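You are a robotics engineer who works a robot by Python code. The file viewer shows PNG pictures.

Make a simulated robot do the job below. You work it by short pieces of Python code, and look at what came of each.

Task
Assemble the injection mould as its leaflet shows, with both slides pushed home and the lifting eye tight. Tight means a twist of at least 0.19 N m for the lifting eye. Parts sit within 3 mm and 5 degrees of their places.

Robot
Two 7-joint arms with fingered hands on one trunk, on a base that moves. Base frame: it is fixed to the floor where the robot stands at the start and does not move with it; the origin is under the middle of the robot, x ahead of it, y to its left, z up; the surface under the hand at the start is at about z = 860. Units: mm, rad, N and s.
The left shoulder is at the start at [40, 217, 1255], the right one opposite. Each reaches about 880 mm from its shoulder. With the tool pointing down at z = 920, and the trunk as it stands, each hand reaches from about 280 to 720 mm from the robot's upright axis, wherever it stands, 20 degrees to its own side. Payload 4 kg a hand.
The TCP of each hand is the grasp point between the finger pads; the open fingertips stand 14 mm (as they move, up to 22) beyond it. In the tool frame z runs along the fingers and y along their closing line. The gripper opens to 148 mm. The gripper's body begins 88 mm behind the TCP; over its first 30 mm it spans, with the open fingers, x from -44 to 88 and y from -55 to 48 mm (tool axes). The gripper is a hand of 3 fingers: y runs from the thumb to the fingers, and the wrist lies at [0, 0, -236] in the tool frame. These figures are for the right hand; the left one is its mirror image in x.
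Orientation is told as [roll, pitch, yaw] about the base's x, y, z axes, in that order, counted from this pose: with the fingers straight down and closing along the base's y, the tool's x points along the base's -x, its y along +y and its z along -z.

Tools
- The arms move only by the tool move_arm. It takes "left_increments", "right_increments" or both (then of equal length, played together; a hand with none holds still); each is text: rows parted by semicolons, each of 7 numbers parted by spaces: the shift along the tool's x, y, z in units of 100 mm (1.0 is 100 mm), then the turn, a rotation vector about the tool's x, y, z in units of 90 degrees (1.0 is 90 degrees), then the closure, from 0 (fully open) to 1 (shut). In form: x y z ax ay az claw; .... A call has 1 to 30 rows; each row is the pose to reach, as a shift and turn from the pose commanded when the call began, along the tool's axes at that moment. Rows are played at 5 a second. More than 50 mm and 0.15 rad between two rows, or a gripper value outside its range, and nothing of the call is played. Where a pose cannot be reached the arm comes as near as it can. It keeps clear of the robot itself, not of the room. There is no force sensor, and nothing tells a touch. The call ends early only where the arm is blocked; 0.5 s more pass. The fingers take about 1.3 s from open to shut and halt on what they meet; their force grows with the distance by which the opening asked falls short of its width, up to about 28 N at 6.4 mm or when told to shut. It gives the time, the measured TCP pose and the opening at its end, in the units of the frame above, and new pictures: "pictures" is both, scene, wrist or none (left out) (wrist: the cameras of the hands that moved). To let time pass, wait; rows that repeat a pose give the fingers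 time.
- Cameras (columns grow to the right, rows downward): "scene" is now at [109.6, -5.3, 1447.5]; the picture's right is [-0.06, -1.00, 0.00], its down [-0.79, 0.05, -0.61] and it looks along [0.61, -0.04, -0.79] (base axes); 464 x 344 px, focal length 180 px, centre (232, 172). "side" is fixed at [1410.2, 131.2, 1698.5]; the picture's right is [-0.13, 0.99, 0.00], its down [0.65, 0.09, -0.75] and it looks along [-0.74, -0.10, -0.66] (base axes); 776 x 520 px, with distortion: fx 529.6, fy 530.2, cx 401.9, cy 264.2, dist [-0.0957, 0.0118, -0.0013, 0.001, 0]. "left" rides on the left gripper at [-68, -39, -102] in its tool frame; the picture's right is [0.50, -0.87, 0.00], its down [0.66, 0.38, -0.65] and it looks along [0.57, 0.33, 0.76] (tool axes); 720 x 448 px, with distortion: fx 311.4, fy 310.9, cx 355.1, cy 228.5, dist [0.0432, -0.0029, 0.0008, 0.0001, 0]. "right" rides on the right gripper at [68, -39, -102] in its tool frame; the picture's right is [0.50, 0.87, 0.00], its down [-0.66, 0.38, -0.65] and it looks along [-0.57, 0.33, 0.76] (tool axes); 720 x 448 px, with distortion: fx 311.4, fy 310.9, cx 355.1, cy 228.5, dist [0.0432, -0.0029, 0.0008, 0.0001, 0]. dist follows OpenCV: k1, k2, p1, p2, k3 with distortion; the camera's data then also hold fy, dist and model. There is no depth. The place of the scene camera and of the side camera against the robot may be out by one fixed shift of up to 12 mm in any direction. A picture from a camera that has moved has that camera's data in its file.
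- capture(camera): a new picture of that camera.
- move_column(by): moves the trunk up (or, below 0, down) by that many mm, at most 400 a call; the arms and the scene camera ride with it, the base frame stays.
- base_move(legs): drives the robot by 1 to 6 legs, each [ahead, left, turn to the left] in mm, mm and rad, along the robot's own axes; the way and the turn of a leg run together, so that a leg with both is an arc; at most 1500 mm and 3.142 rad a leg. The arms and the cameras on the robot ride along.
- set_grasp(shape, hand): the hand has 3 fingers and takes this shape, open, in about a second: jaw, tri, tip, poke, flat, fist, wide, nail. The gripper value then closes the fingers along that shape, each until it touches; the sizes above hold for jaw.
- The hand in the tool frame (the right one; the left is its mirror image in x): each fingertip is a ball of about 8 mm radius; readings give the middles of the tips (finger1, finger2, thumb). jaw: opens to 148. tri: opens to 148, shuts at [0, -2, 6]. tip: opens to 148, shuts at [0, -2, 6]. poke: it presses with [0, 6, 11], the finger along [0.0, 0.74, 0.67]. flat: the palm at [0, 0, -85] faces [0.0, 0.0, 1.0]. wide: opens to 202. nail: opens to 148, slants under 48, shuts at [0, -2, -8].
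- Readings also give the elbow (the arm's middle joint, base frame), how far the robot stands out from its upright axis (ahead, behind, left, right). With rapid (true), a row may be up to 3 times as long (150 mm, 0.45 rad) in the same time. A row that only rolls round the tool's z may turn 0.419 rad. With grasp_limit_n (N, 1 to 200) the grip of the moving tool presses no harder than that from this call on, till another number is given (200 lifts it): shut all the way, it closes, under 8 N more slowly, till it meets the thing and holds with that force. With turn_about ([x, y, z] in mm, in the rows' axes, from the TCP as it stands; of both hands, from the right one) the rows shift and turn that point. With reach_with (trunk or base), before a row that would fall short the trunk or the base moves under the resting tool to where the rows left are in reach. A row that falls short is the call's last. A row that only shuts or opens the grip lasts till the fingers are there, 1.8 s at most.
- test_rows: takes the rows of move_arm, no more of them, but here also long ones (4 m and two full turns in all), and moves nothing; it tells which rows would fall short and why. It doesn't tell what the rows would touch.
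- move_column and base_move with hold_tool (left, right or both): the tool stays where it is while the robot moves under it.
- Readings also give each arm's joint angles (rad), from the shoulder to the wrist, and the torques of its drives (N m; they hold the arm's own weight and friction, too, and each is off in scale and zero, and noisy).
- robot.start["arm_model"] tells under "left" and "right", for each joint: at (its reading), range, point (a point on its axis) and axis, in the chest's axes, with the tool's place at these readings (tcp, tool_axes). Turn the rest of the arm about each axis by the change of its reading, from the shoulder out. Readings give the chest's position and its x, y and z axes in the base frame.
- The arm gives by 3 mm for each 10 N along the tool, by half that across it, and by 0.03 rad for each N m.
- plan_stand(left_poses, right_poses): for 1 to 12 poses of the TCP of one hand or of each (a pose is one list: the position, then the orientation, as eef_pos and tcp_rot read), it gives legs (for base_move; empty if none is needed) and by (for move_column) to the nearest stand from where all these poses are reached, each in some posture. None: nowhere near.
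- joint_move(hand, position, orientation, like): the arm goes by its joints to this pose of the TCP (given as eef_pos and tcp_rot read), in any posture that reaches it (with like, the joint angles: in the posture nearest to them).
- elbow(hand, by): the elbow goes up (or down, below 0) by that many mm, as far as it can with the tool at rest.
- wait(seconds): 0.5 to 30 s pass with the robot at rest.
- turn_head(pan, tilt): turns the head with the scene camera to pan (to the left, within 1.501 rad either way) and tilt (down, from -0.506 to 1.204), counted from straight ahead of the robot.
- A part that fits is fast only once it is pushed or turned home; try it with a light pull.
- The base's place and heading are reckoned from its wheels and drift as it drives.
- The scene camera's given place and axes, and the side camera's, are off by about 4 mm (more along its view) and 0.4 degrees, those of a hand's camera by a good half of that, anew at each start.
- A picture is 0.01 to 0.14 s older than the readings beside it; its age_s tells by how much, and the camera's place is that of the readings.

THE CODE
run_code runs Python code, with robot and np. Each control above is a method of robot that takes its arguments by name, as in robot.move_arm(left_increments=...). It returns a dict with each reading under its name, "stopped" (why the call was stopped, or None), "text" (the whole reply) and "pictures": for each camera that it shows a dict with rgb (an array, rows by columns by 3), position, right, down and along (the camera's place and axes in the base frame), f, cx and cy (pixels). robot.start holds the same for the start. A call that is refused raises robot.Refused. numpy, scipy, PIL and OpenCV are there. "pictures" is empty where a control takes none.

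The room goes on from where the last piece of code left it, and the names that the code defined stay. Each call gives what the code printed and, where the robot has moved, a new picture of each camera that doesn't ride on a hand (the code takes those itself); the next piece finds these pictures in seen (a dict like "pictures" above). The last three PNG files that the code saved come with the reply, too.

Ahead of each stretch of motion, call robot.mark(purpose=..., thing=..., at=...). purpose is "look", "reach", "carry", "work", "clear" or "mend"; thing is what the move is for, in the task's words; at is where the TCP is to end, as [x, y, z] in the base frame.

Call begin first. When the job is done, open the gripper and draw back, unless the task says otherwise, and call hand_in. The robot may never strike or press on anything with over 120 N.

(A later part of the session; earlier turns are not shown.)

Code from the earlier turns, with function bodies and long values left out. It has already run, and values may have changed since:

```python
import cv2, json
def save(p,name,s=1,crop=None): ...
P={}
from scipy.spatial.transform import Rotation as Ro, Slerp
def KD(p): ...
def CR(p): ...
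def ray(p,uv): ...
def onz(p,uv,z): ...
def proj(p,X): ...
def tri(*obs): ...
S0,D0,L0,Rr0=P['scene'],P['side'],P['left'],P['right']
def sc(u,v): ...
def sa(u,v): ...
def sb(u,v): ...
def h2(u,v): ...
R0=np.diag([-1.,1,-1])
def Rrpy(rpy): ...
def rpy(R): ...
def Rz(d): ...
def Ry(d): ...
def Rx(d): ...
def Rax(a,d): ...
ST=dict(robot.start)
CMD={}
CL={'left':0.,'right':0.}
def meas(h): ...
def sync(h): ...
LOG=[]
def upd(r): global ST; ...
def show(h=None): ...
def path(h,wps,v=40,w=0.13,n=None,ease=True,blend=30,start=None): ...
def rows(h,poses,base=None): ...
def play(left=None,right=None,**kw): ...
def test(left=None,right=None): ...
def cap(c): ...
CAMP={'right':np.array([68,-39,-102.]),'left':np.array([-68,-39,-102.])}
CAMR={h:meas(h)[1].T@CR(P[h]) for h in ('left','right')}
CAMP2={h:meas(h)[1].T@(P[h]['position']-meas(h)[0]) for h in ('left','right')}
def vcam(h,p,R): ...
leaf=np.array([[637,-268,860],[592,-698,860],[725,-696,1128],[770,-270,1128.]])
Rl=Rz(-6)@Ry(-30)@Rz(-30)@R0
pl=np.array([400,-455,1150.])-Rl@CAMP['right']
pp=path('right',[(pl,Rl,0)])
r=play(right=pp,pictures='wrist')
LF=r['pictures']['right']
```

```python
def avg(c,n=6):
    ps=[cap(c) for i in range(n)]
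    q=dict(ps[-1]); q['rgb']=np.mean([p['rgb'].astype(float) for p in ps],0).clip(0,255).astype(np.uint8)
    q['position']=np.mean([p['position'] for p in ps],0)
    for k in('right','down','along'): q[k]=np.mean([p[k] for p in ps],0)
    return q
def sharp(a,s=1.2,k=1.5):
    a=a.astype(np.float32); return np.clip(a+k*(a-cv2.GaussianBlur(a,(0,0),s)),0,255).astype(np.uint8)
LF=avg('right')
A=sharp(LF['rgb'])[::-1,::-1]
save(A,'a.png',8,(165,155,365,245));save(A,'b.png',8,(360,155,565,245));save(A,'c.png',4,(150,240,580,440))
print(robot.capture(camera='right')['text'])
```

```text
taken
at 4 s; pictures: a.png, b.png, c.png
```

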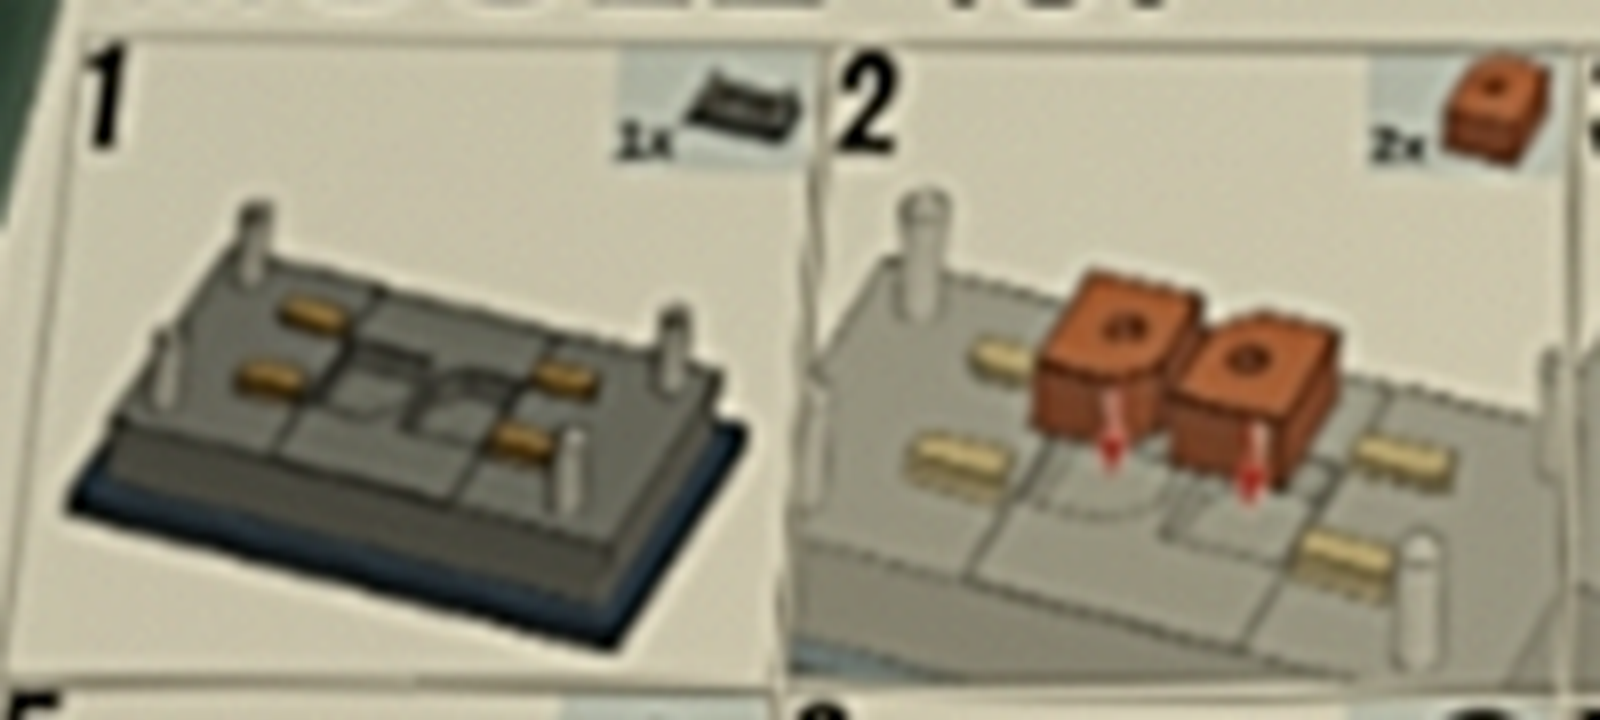

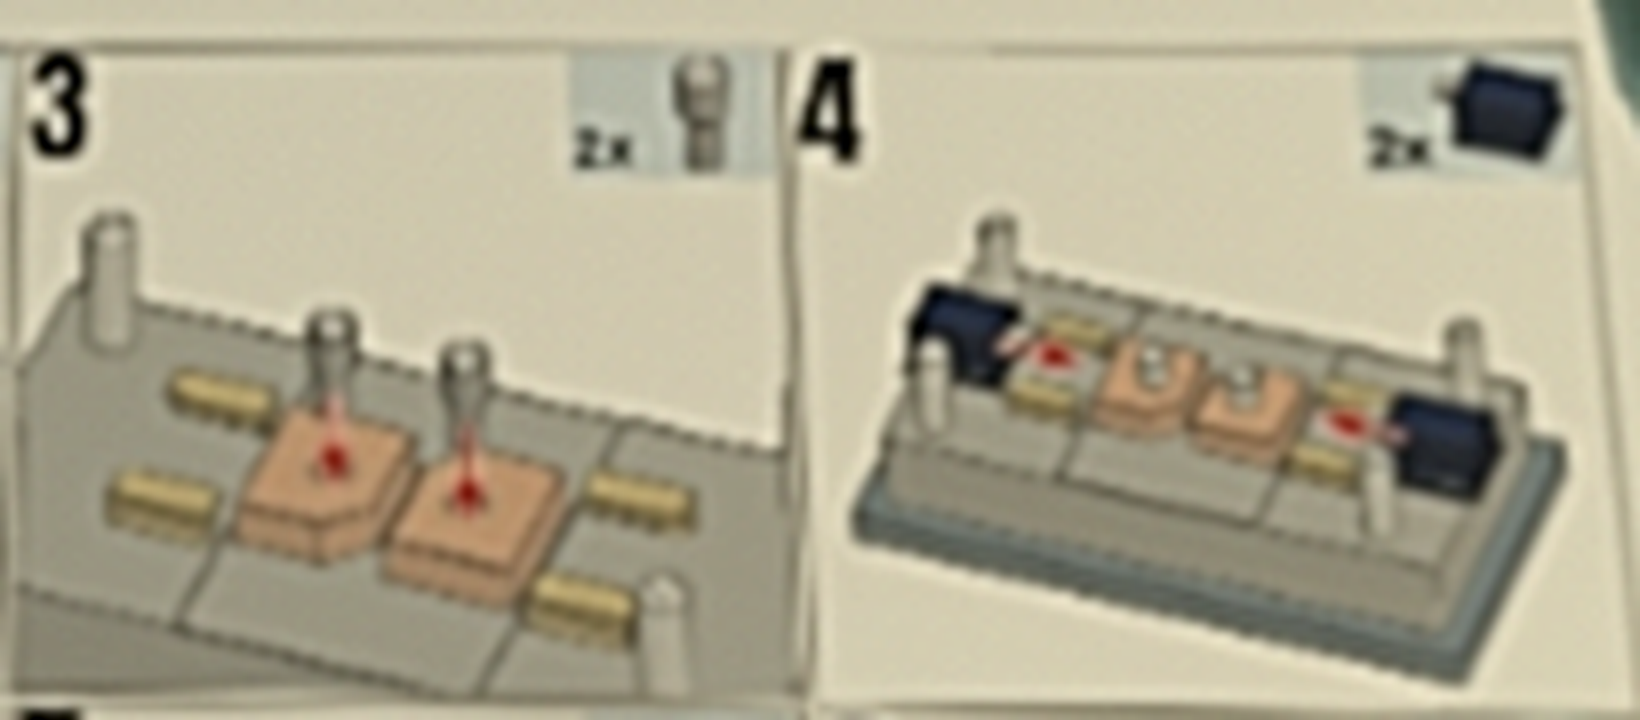

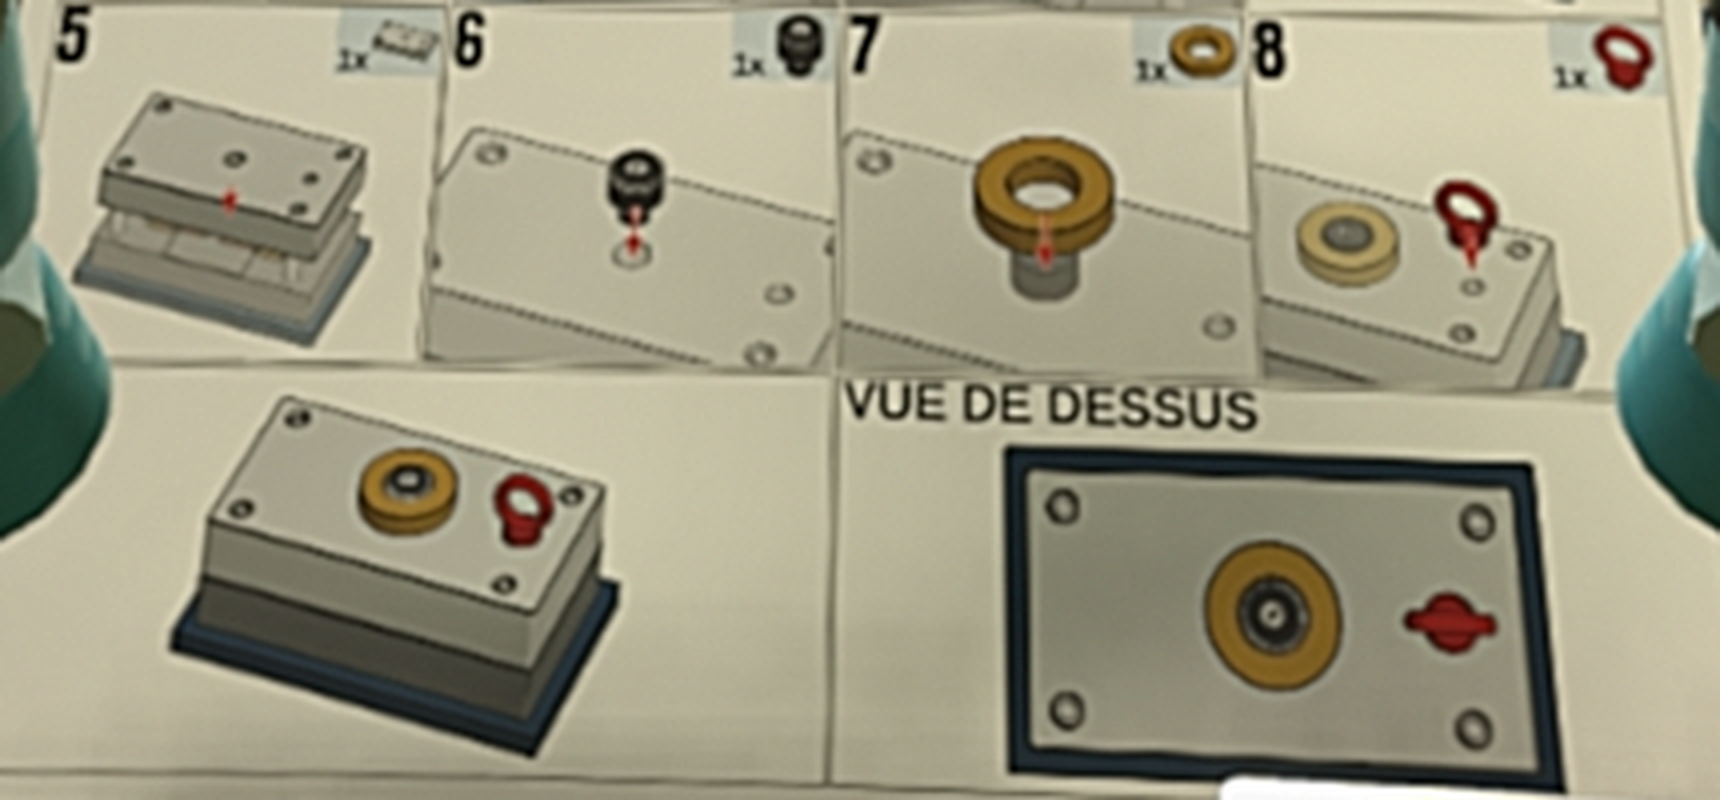

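```python
D1=avg('side',8); S1=avg('scene',8); L1=avg('left',6)
def ortho(p,c,z,half,s=6,yaw=0,grid=10,rgb=None,marks=None):
    """top view: picture up = frame x (turned by yaw), picture left = frame y; half=(hx,hy)"""
    hx,hy=half; W=int(2*hy*s);H=int(2*hx*s)
    uu,vv=np.meshgrid(np.arange(W),np.arange(H))
    loc=np.stack([hx-vv/s,hy-uu/s,np.zeros_like(uu,float)],-1).reshape(-1,3)
    X=loc@Rz(yaw).T+np.array([c[0],c[1],z])
    Xc=(X-p['position'])@CR(p); K,D=KD(p)
    x=Xc[:,0]/Xc[:,2];y=Xc[:,1]/Xc[:,2];r2=x*x+y*y
    f=1+D[0]*r2+D[1]*r2*r2
    xd=x*f+2*D[2]*x*y+D[3]*(r2+2*x*x);yd=y*f+D[2]*(r2+2*y*y)+2*D[3]*x*y
    mx=(K[0,0]*xd+K[0,2]+PO).reshape(H,W).astype(np.float32);my=(K[1,1]*yd+K[1,2]+PO).reshape(H,W).astype(np.float32)
    im=cv2.remap(np.ascontiguousarray(p['rgb'] if rgb is None else rgb),mx,my,cv2.INTER_CUBIC)
    if grid:
        ov=im.copy()
        for g in np.arange(-(hx//grid)*grid,hx+1e-6,grid):
            v=int(round((hx-g)*s)); cv2.line(ov,(0,v),(W,v),(0,255,255) if g==0 else (255,255,255),1); cv2.putText(im,'%d'%g,(2,v-2),0,0.4,(255,0,0),1);cv2.putText(ov,'%d'%g,(2,v-2),0,0.4,(255,0,0),1)
        for g in np.arange(-(hy//grid)*grid,hy+1e-6,grid):
            u=int(round((hy-g)*s)); cv2.line(ov,(u,0),(u,H),(0,255,255) if g==0 else (255,255,255),1); cv2.putText(im,'%d'%g,(u+2,12),0,0.4,(255,0,0),1);cv2.putText(ov,'%d'%g,(u+2,12),0,0.4,(255,0,0),1)
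        im=cv2.addWeighted(im,0.72,ov,0.28,0)
    return im
PO=0.0
Mc=np.array([436.5,-113.]);Myaw=-7.9
save(ortho(Rr0,Mc,911,(75,125),6,Myaw,rgb=sharp(Rr0['rgb'])),'a.png')
save(ortho(D1,Mc,911,(75,125),6,Myaw),'b.png')
save(D1,'c.png',6,(290,190,560,330))
```

```text
at 4 s; pictures: a.png, b.png, c.png
```

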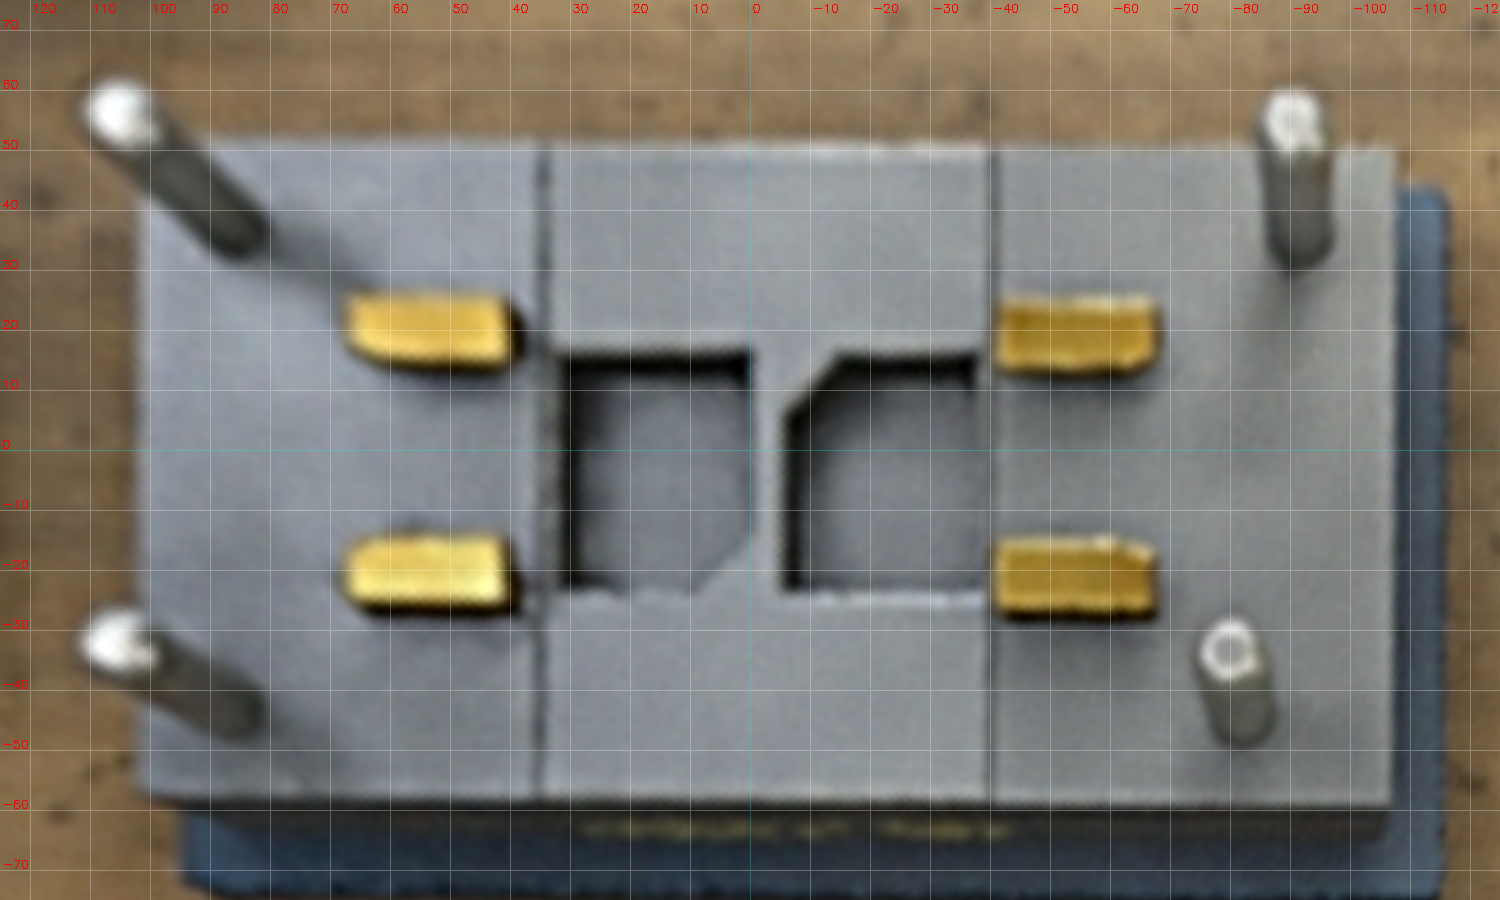

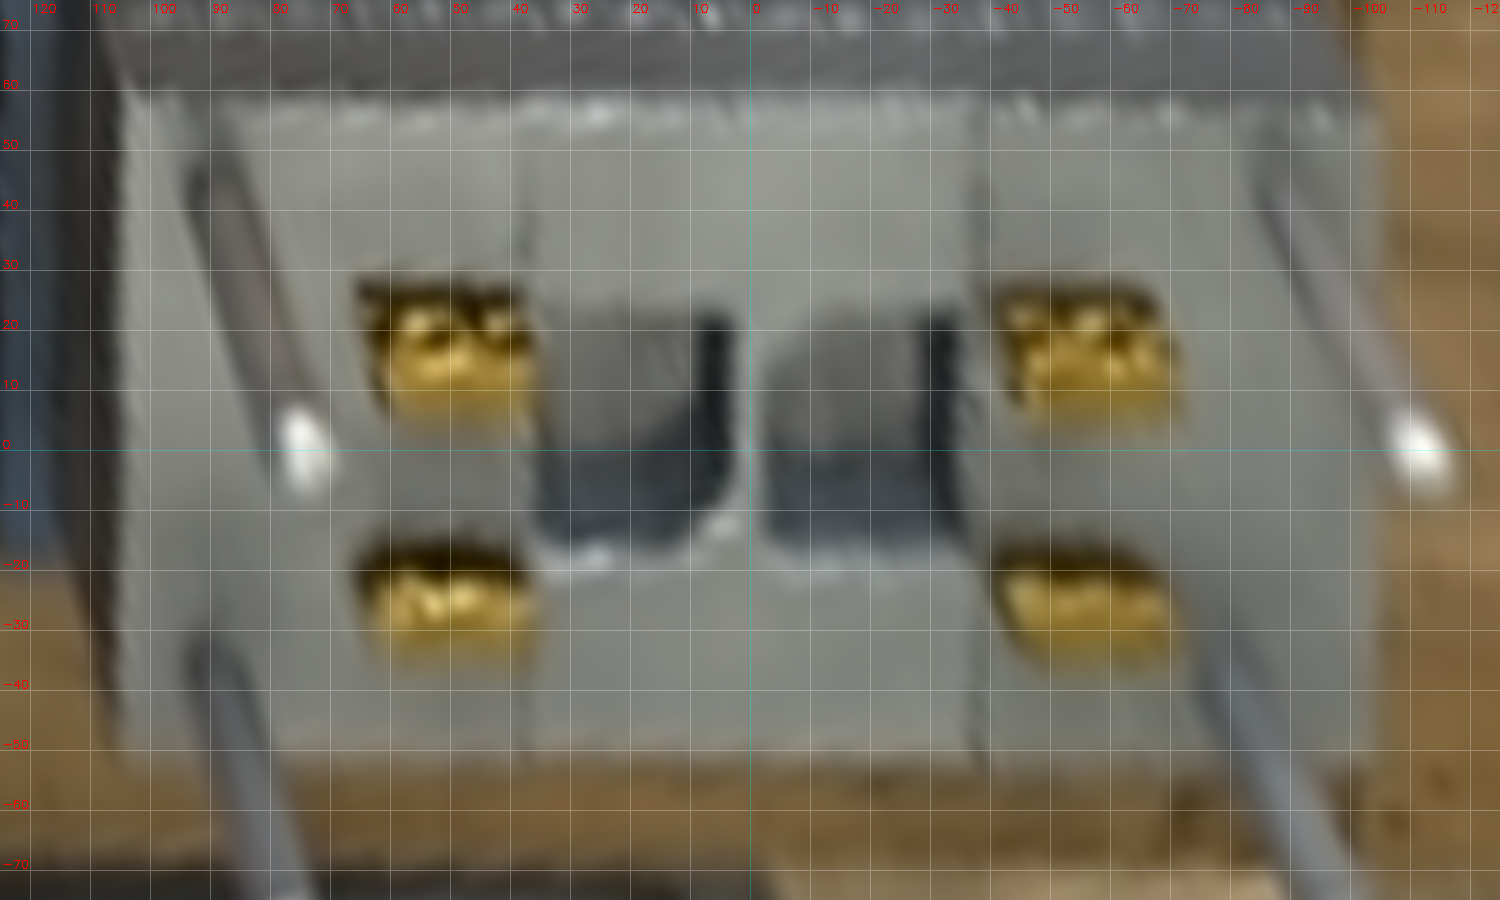

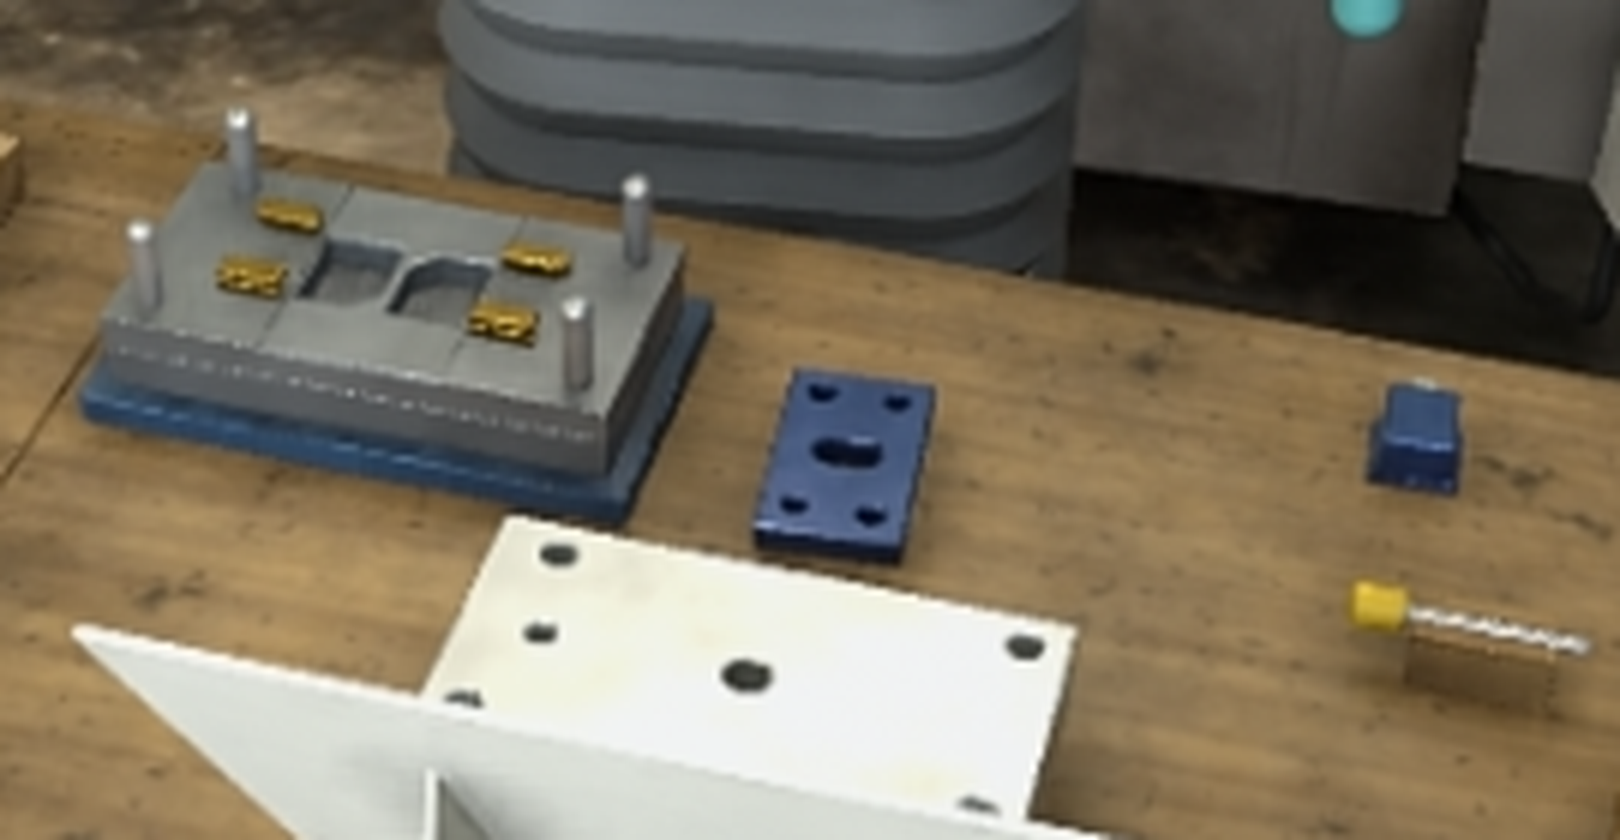

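```python
a=ortho(D1,(795,418),886,(45,45),8,0); b=ortho(D1,(868,547),886,(45,45),8,0)
c=ortho(D1,(436,292),884,(45,45),8,0); d=ortho(D1,(498,610),884,(45,45),8,0)
save(np.vstack([np.hstack([a,b]),np.hstack([c,d])]),'a.png')
save(L1,'b.png',5,(280,100,560,300))
save(D1,'c.png',3,(280,0,700,260))
```

```text
at 4 s; pictures: a.png, b.png, c.png
```

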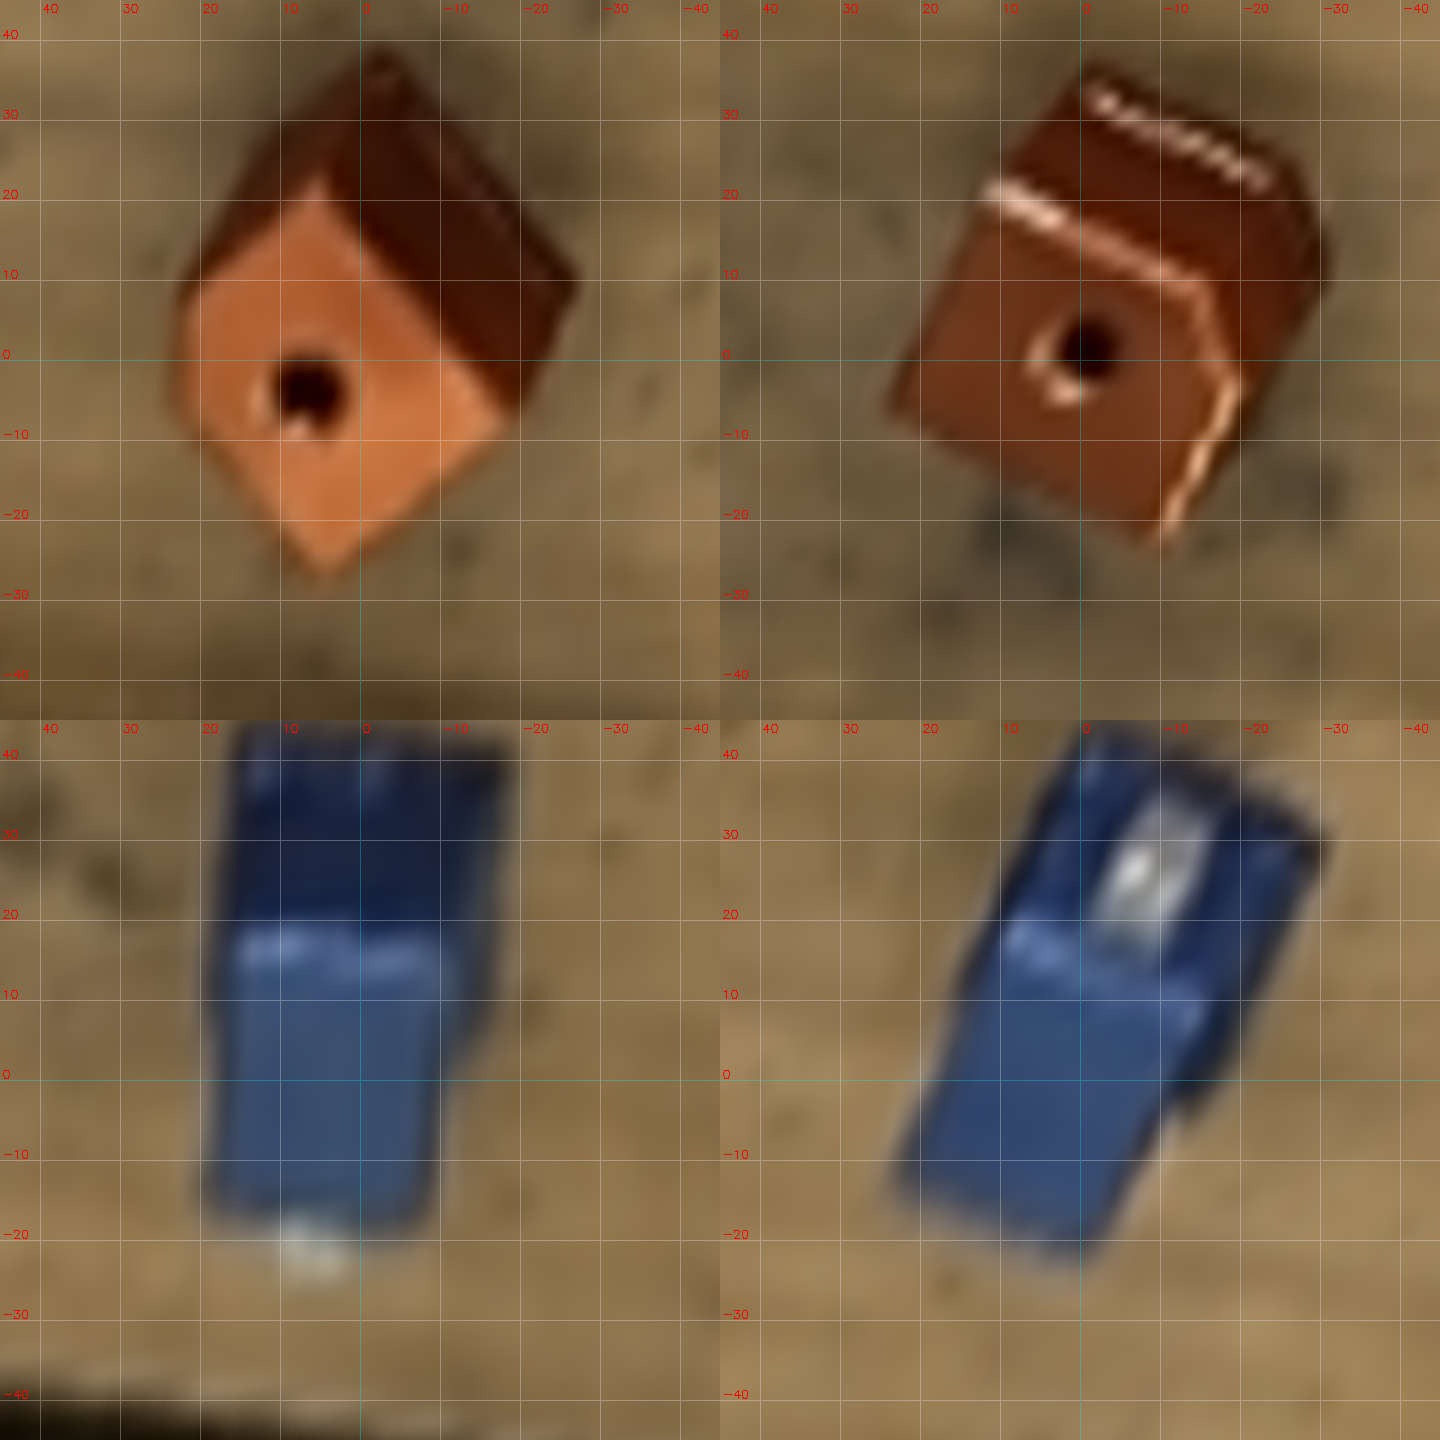

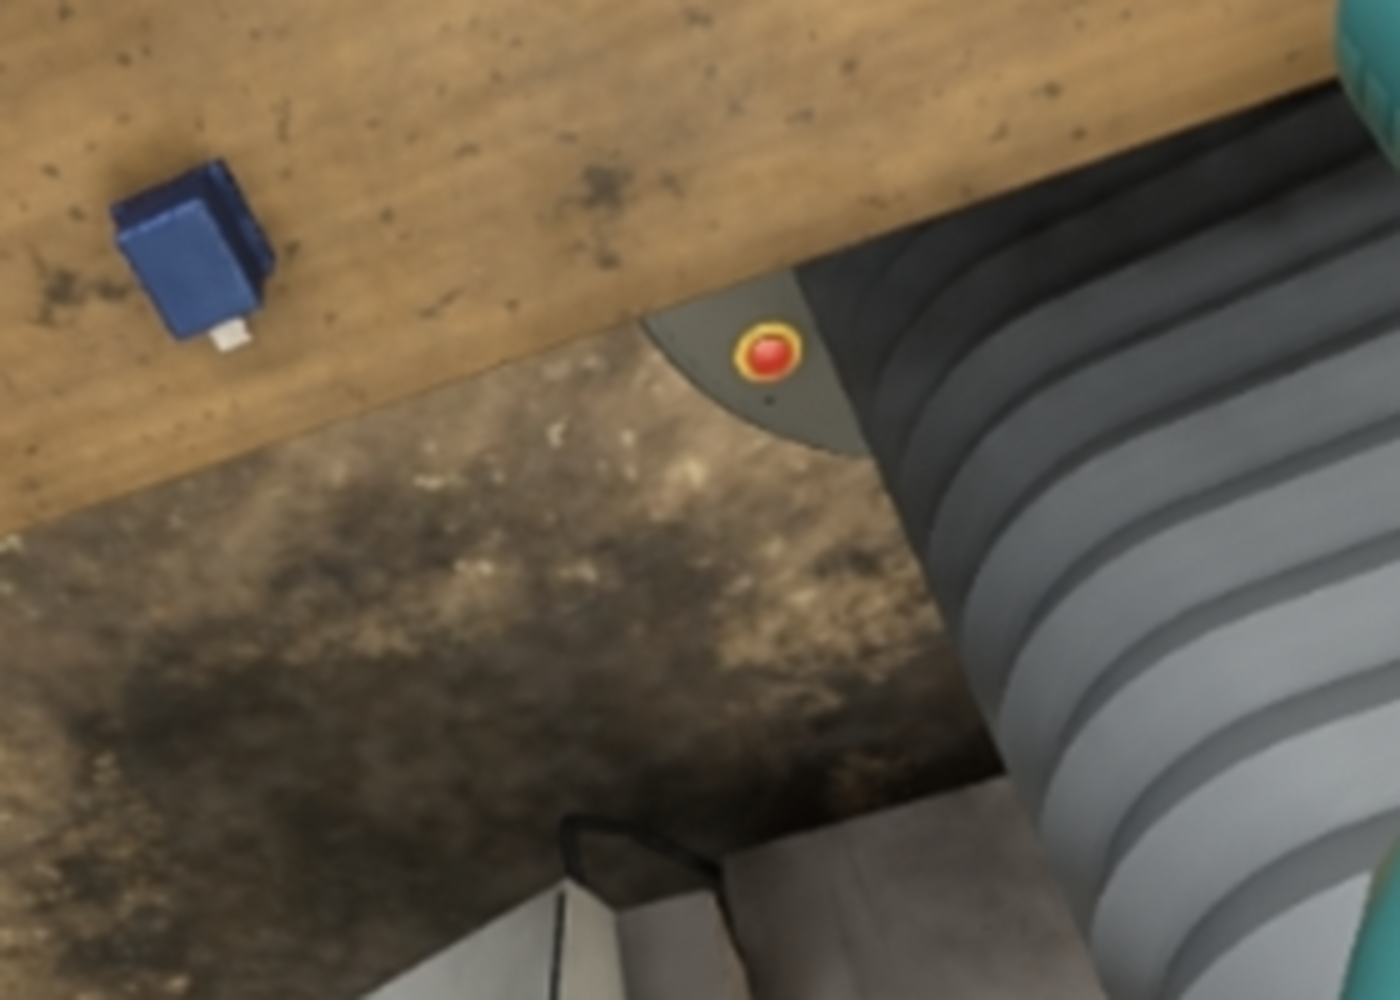

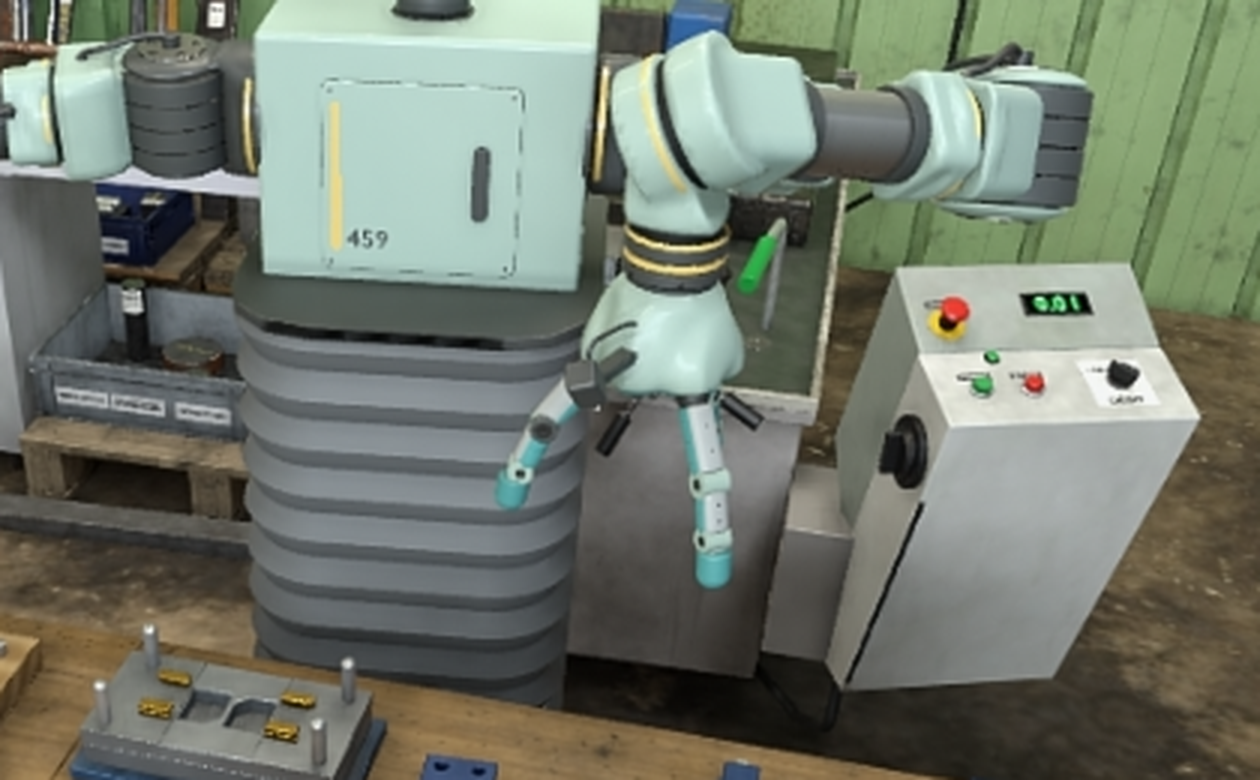

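```python
def s3(u,v): return (280+u/3-0.33,v/3-0.33)
def l5(u,v): return (280+u/5-0.4,100+v/5-0.4)
for z in (1020,1060,1100):
    print(z,'col top scene',[onz(S1,sc(*q),z) for q in [(800,704),(540,717),(435,772),(365,860),(900,722),(965,790),(1005,870)]])
    print(z,'col top side',[onz(D1,s3(*q),z) for q in [(400,335),(500,340),(575,325),(240,300),(290,322)]])
print('base edge',[onz(L1,l5(*q),z) for z in (200,300) for q in [(640,320),(740,410),(865,455),(768,352)]])
print('cabinet',onz(D1,s3(845,690),0),onz(D1,s3(1055,678),0),onz(D1,s3(757,678),0),onz(D1,s3(570,650),0),onz(L1,l5(567,880),0),onz(L1,l5(725,860),0))
print('panel',tri((D1,s3(952,310)),(L0,h2(810,822))),tri((D1,s3(757,270)),(L0,h2(967,815))))
print('leaflet L edge',onz(D1,sb(697,722),860),onz(D1,sb(810,607),1128),onz(D1,sb(662,1083),860))
print('legs',onz(S1,sc(425,775),0),onz(S1,sc(1175,835),0),onz(S1,sc(1215,810),0), onz(S1,sc(400,745),0))
def pose(p,yaw): return [*p,0,0,np.radians(yaw)]
r=robot.plan_stand(left_poses=[pose((793,423,882),37.6),pose((868,547,882),-116),pose((868,547,1000),-116),pose((434,-132,920),-8),pose((439,-94,920),172)])
print(r['text'])
```

```text
1020 col top scene [array([ 246.9,  -96.9, 1020. ]), array([ 249.8,  107.1, 1020. ]), array([ 214.7,  179.5, 1020. ]), array([ 162. ,  213.7, 1020. ]), array([ 228.2, -171.7, 1020. ]), array([ 178.2, -204.4, 1020. ]), array([ 129.2, -213.2, 1020. ])]
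1020 col top side [array([ -24.1,  -31.3, 1020. ]), array([ -26.6,   65.7, 1020. ]), array([ -71. ,  136.5, 1020. ]), array([ -83.6, -201.4, 1020. ]), array([ -38.9, -142.2, 1020. ])]
1060 col top scene [array([ 234. ,  -88.5, 1060. ]), array([ 236.6,   96.4, 1060. ]), array([ 204.8,  162.1, 1060. ]), array([ 157. ,  193.1, 1060. ]), array([ 217.1, -156.3, 1060. ]), array([ 171.7, -185.9, 1060. ]), array([ 127.3, -193.9, 1060. ])]
1060 col top side [array([  60.4,  -21.7, 1060. ]), array([  58.1,   69.6, 1060. ]), array([  16.3,  136.2, 1060. ]), array([   4.5, -181.8, 1060. ]), array([  46.5, -126.1, 1060. ])]
1100 col top scene [array([ 221.1,  -80.1, 1100. ]), array([ 223.4,   85.8, 1100. ]), array([ 194.9,  144.6, 1100. ]), array([ 152. ,  172.5, 1100. ]), array([ 205.9, -140.9, 1100. ]), array([ 165.2, -167.4, 1100. ]), array([ 125.4, -174.6, 1100. ])]
1100 col top side [array([ 145. ,  -12.1, 1100. ]), array([ 142.8,   73.4, 1100. ]), array([ 103.7,  135.9, 1100. ]), array([  92.5, -162.2, 1100. ]), array([ 131.9, -110. , 1100. ])]
base edge [array([-39.9, 271.5, 200. ]), array([-155.4,  234.6,  200. ]), array([-247.9,  161.9,  200. ]), array([-116.2,  196.3,  200. ]), array([ 18. , 259.9, 300. ]), array([-86.7, 226.5, 300. ]), array([-170.6,  160.6,  300. ]), array([-51.1, 191.8, 300. ])]
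cabinet [-887.2  669.3    0. ] [-977.3 1054.2    0. ] [-900.8  515.5    0. ] [-938.5  182.4    0. ] [-832.8  689.6    0. ] [-895.2  505.3    0. ]
panel (array([-601.7,  622.1,  836.6]), [1.9, 1.9]) (array([-708.8,  371.3,  831.2]), [8.6, 8.6])
leaflet L edge [763.9 340.5 860. ] [ 916.2  316.6 1128. ] [955.7 313.1 860. ]
legs [461.6 647.5   0. ] [  219.3 -1128.9     0. ] [  263.2 -1255.5     0. ] [537.7 728.7   0. ]
legs: [[150.0, 450.0, 0.0], [0.0, 0.0, -1.571]]
by: -100.0
at 4 s; pictures: scene, side
```

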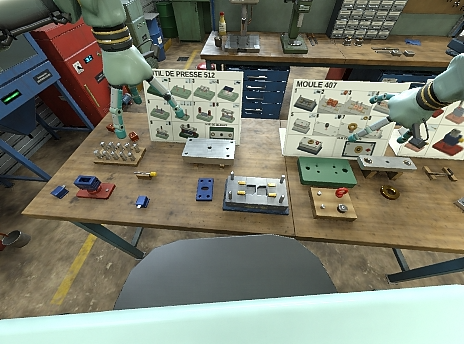

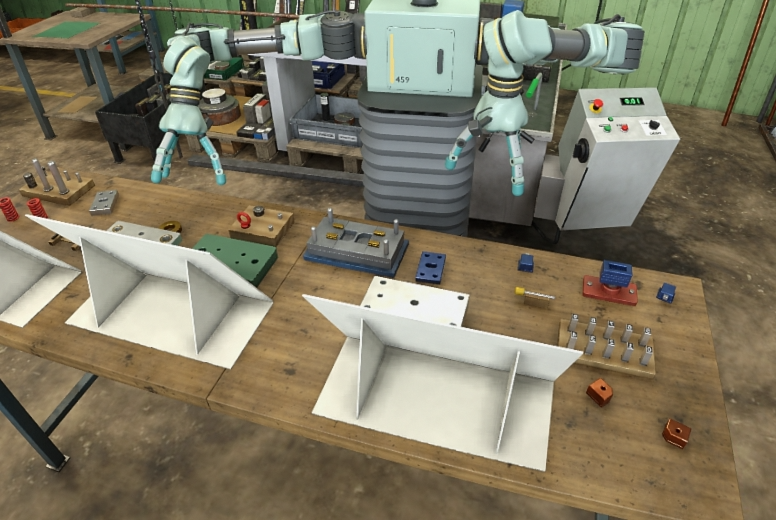

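```python
AM=robot.start['arm_model']
from scipy.optimize import least_squares
def fk(h,q,full=False):
    m=AM[h]; R=np.eye(3); t=np.zeros(3); pts=[];axs=[]
    for i in range(7):
        a=np.array(m['axis'][i]);a=a/np.linalg.norm(a);p=np.array(m['point'][i])
        pts.append(R@p+t);axs.append(R@a)
        Ri=Ro.from_rotvec(a*(q[i]-m['at'][i])).as_matrix()
        t=t+R@(p-Ri@p); R=R@Ri
    X=R@np.array(m['tcp'])+t; A=R@np.array(m['tool_axes']).T
    return (X,A,np.array(pts),np.array(axs)) if full else (X,A)
def chest(stand=None):
    if stand is None: return np.array(ST['chest position']),np.array(ST['chest axes']).T
    x,y,th,dz=stand; return np.array([x,y,1254.7+dz])+Rz(th)@np.array([6,0,0]),Rz(th)
def ik(h,p,R,q0,stand=None,it=60):
    c,C=chest(stand); pt=C.T@(np.array(p)-c); Rt=C.T@R; q=np.array(q0,float); rg=np.array(AM[h]['range'])
    for k in range(it):
        X,A,pts,axs=fk(h,q,True)
        e=np.r_[(pt-X)/300,Ro.from_matrix(Rt@A.T).as_rotvec()]
        if np.linalg.norm(e)<1e-4: break
        J=np.vstack([np.cross(axs,X-pts).T/300,axs.T])
        w=np.clip(np.minimum(q-rg[:,0],rg[:,1]-q)/0.4,0.05,1)
        dq=w*(J.T@np.linalg.solve((J*w)@J.T+1e-3*np.eye(6),e))
        dq*=min(1,0.3/max(1e-9,np.abs(dq).max())); q=np.clip(q+dq,rg[:,0],rg[:,1])
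    return q,np.linalg.norm(pt-X),np.degrees(np.linalg.norm(e[3:])),C@pts[3]+c
for h in('left','right'):
    c,C=chest();X,A=fk(h,ST[h+'_joint angles']);print(C@X+c,meas(h)[0],np.degrees(rpy(C@A)))
def T(yaw): return Rz(yaw)@R0
def sim(h,seq,stand,q0,verbose=True,start=None):
    """seq: list of (name,pos,yaw deg unwrapped)"""
    q=np.array(q0); prev=start
    for nm,p,y in seq:
        p=np.array(p,float); worst=0
        if prev is not None:
            n=int(max(np.linalg.norm(p-prev[0])/60,abs(y-prev[1])/12))+1
            for s in np.arange(1,n+1)/n:
                q,e,ea,el=ik(h,prev[0]+(p-prev[0])*s,T(prev[1]+(y-prev[1])*s),q,stand,25); worst=max(worst,e+ea)
        else: q,e,ea,el=ik(h,p,T(y),q,stand); worst=e+ea
        prev=(p,y)
        if verbose: print('%-8s'%nm,'yaw',y,'err %.1f'%worst,np.round(q,2).tolist(),'elbow',el)
    return q
for stand in [(100,340,-68,-100),(110,380,-55,-100)]:
  print(stand)
  st=(np.array([stand[0],stand[1],1174+stand[3]])+Rz(stand[2])@np.array([515,188,0]),stand[2])
  sim('left',[('ins1',(793,423,882),37.6),('pockR',(434,-132,925),-8),('ins2',(868,547,882),-116),('pockL',(439,-94,925),-188)],stand,ST['left_joint angles'],start=st)
  sim('left',[('ins1',(793,423,882),37.6),('pockR',(434,-132,925),-8),('ins2',(868,547,882),244),('pockL',(439,-94,925),172)],stand,ST['left_joint angles'],start=st)
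```

```text
[ 508.6  187.8 1176.6] [ 514.1  188.3 1173.5] [ 0.1 -0.3  0. ]
[ 510.8 -468.  1105.6] [ 516. -468. 1103.] [ 16.5 -25.8 -40. ]
(100, 340, -68, -100)
ins1     yaw 37.6 err 0.0 [1.71, 1.97, -1.76, 1.67, -2.21, 1.84, -0.6] elbow [ 595.4  619.7 1134. ]
pockR    yaw -8 err 0.0 [1.7, 0.43, -1.78, 1.42, -1.96, 1.72, -0.08] elbow [ 561.2  114.4 1194.6]
ins2     yaw -116 err 41.9 [1.03, 1.96, -1.59, 1.2, -1.57, 1.37, -3.0] elbow [ 603.4  603.6 1212.8]
pockL    yaw -188 err 63.9 [-1.15, 2.57, 0.99, 1.63, -1.63, 1.37, -3.0] elbow [ 592.4  173.5 1272.3]
ins1     yaw 37.6 err 0.0 [1.71, 1.97, -1.76, 1.67, -2.21, 1.84, -0.6] elbow [ 595.4  619.7 1134. ]
pockR    yaw -8 err 0.0 [1.7, 0.43, -1.78, 1.42, -1.96, 1.72, -0.08] elbow [ 561.2  114.4 1194.6]
ins2     yaw 244 err 0.0 [1.74, 1.97, -1.75, 1.13, -2.21, 1.85, 2.46] elbow [ 597.6  616.7 1131.3]
pockL    yaw 172 err 12.7 [1.38, 0.52, -1.26, 1.61, -2.54, 2.25, 2.86] elbow [ 583.2  138.6 1103.8]
(110, 380, -55, -100)
ins1     yaw 37.6 err 0.0 [1.46, 1.55, -1.59, 1.64, -2.12, 1.75, -0.4] elbow [ 631.2  648.3 1151.1]
pockR    yaw -8 err 0.0 [1.59, -0.06, -1.61, 0.81, -2.13, 1.89, -0.49] elbow [ 475.8  144.2 1163.5]
ins2     yaw -116 err 29.1 [-0.09, 1.78, -0.44, 1.26, -1.57, 1.35, -3.0] elbow [ 623.6  651.  1218.3]
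pockL    yaw -188 err 250.3 [-1.15, 2.57, 1.12, 1.42, -1.6, 1.4, -3.0] elbow [ 625.7  328.  1275.9]
ins1     yaw 37.6 err 0.0 [1.46, 1.55, -1.59, 1.64, -2.12, 1.75, -0.4] elbow [ 631.2  648.3 1151.1]
pockR    yaw -8 err 0.0 [1.59, -0.06, -1.61, 0.81, -2.13, 1.89, -0.49] elbow [ 475.8  144.2 1163.5]
ins2     yaw 244 err 0.0 [0.92, 1.62, -1.11, 1.22, -1.99, 1.69, 2.74] elbow [ 619.6  667.9 1160.3]
pockL    yaw 172 err 0.0 [1.53, 0.09, -1.48, 1.11, -2.3, 2.0, 2.75] elbow [ 522.4  172.4 1145.8]
at 4 s; pictures: none, as the robot has not moved
```

```python
def leg_to(x,y,thdeg):
    bx,by,bt=ST['robot x, y, heading']; th=np.radians(thdeg)-bt
    d=Rz(-np.degrees(bt+th/2))@np.array([x-bx,y-by,0]); k=np.sinc(th/2/np.pi)
    return [float(d[0]/k),float(d[1]/k),float(th)]
lg=leg_to(78,317,-58);print(lg)
robot.mark(purpose='reach',thing='the inserts',at=[510,-20,1174])
r=upd(robot.base_move(legs=[lg])); sync('left');sync('right');show();print(r['text'])
L2=avg('left');save(L2,'a.png',2)
```

```text
[-88.51586152111976, 328.73193247084083, -1.0122909661567112]
left pos [ 513.1  -14.7 1173.7] rpy [-0.06, 0.06, -57.35] w 148.0 cmd-meas [0. 0. 0.] q [1.9, 0.62, -1.58, 1.6, -2.05, 2.16, -1.32] elb [604.0, 250.7, 1358.0]
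right pos [ -38.2 -368.3 1104. ] rpy [16.33, -25.73, -97.23] w 147.9 cmd-meas [0. 0. 0.] q [1.46, 1.36, -1.26, 1.9, -2.32, 1.61, 2.26] elb [-320.9, -107.0, 1250.6]
t 7.2 stopped None base [78.2, 317.7, -1.003] chest [80.3, 313.1, 1254.9]
time_s: 7.2
left_eef_pos: [513.1, -14.7, 1173.7]
left_tcp_rot: [-0.001, 0.001, -1.001]
left_grip_width: 148.0
left_shape: jaw
left_fingertips: [[-70.9, 40.2, 6.6], [71.4, 41.0, 6.3], [-0.2, -82.5, 5.7]]
left_joint angles: [1.901, 0.616, -1.581, 1.6, -2.051, 2.162, -1.318]
left_joint torques: [17.38, -1.49, 6.33, -0.74, -0.02, -0.08, -0.06]
left_elbow: [604.0, 250.7, 1358.0]
right_eef_pos: [-38.2, -368.3, 1104.0]
right_tcp_rot: [0.285, -0.449, -1.697]
right_grip_width: 147.9
right_shape: jaw
right_fingertips: [[71.1, 41.0, 6.8], [-70.7, 41.6, 6.1], [0.6, -82.1, 5.9]]
right_joint angles: [1.461, 1.361, -1.258, 1.897, -2.318, 1.607, 2.262]
right_joint torques: [7.85, 2.94, 5.8, 0.77, -0.19, -0.6, 0.01]
right_elbow: [-320.9, -107.0, 1250.6]
trunk travel left (down, up): [-425.0, 81.0]
robot x, y, heading: [78.2, 317.7, -1.003]
stands out: [609.0, 276.0, 470.0, 637.0]
chest position: [80.3, 313.1, 1254.9]
chest axes: [[0.538, -0.843, -0.0039], [0.843, 0.538, 0.0006], [0.0016, -0.0036, 1.0]]
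head pan, tilt: [-0.063, 0.909]
at 7 s; pictures: scene, side, a.png
```

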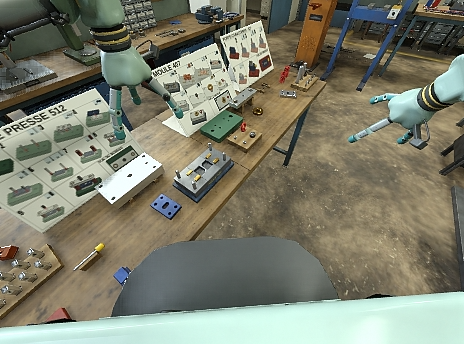

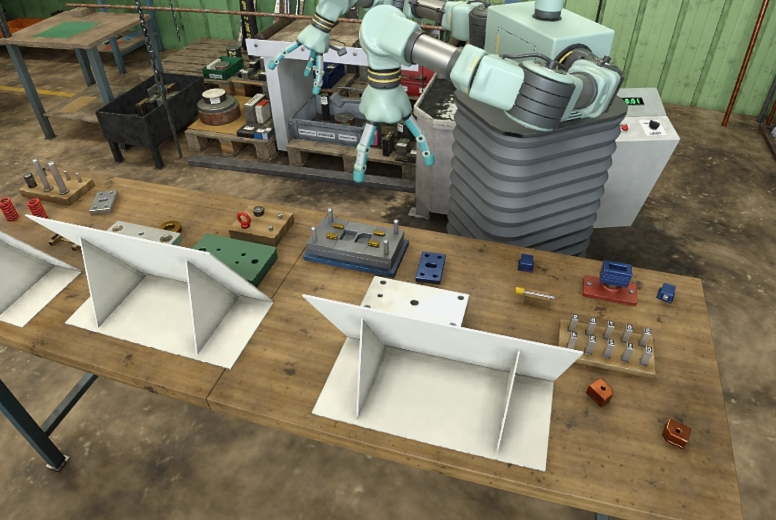

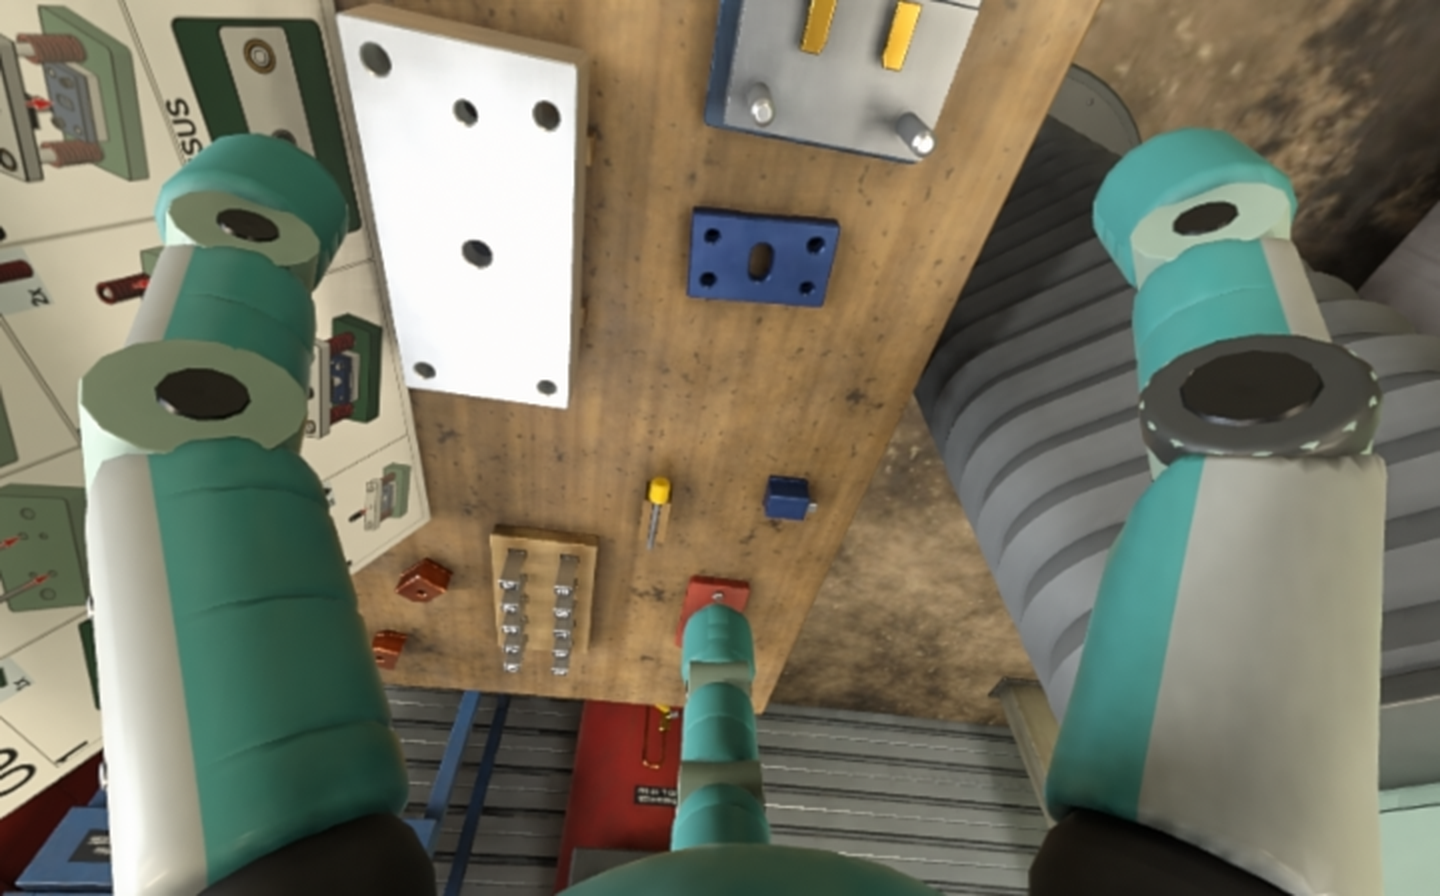

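```python
print(onz(L2,h2(420,584),884),onz(L2,h2(384,655),884),onz(L2,h2(477,254),917),onz(L2,h2(921,143),943),onz(L2,h2(762,110),943))
pp=path('left',[((690,390,1085),T(-10),0.3),((866,547,975),T(14),0.5)],v=45,blend=120)
t=test(left=pp)
if 'every row' in t['text']:
    robot.mark(purpose='reach',thing='the first insert',at=[868,547,884])
    play(left=pp); show('left'); print(ST['left_fingertips'])
    L3=avg('left');save(L3,'a.png',2)
```

```text
[782.2 427.5 884. ] [853.5 557.4 884. ] [646.7  66.7 917. ] [409.7 -10.5 943. ] [488.5 -21.7 943. ]
every row is in reach
left fingertips at the last pose, as now bent (base frame): [[926.0, 606.0, 970.0], [788.0, 572.0, 970.0], [887.0, 469.0, 970.0]]
left pos [867.7 546.  974.8] rpy [0.11, 0.29, 14.04] w 74.3 cmd-meas [-1.7  1.   0.2] q [1.84, 1.65, -1.96, 0.92, -2.05, 1.76, -1.6] elb [591.9, 598.5, 1243.7]
t 11.3 stopped None base [78.2, 317.7, -1.003] chest [80.9, 316.6, 1252.6]
[[-39.6, 22.2, 5.5], [38.7, 21.9, 5.2], [-0.5, -44.7, 6.6]]
at 11 s; pictures: scene, side, a.png
```

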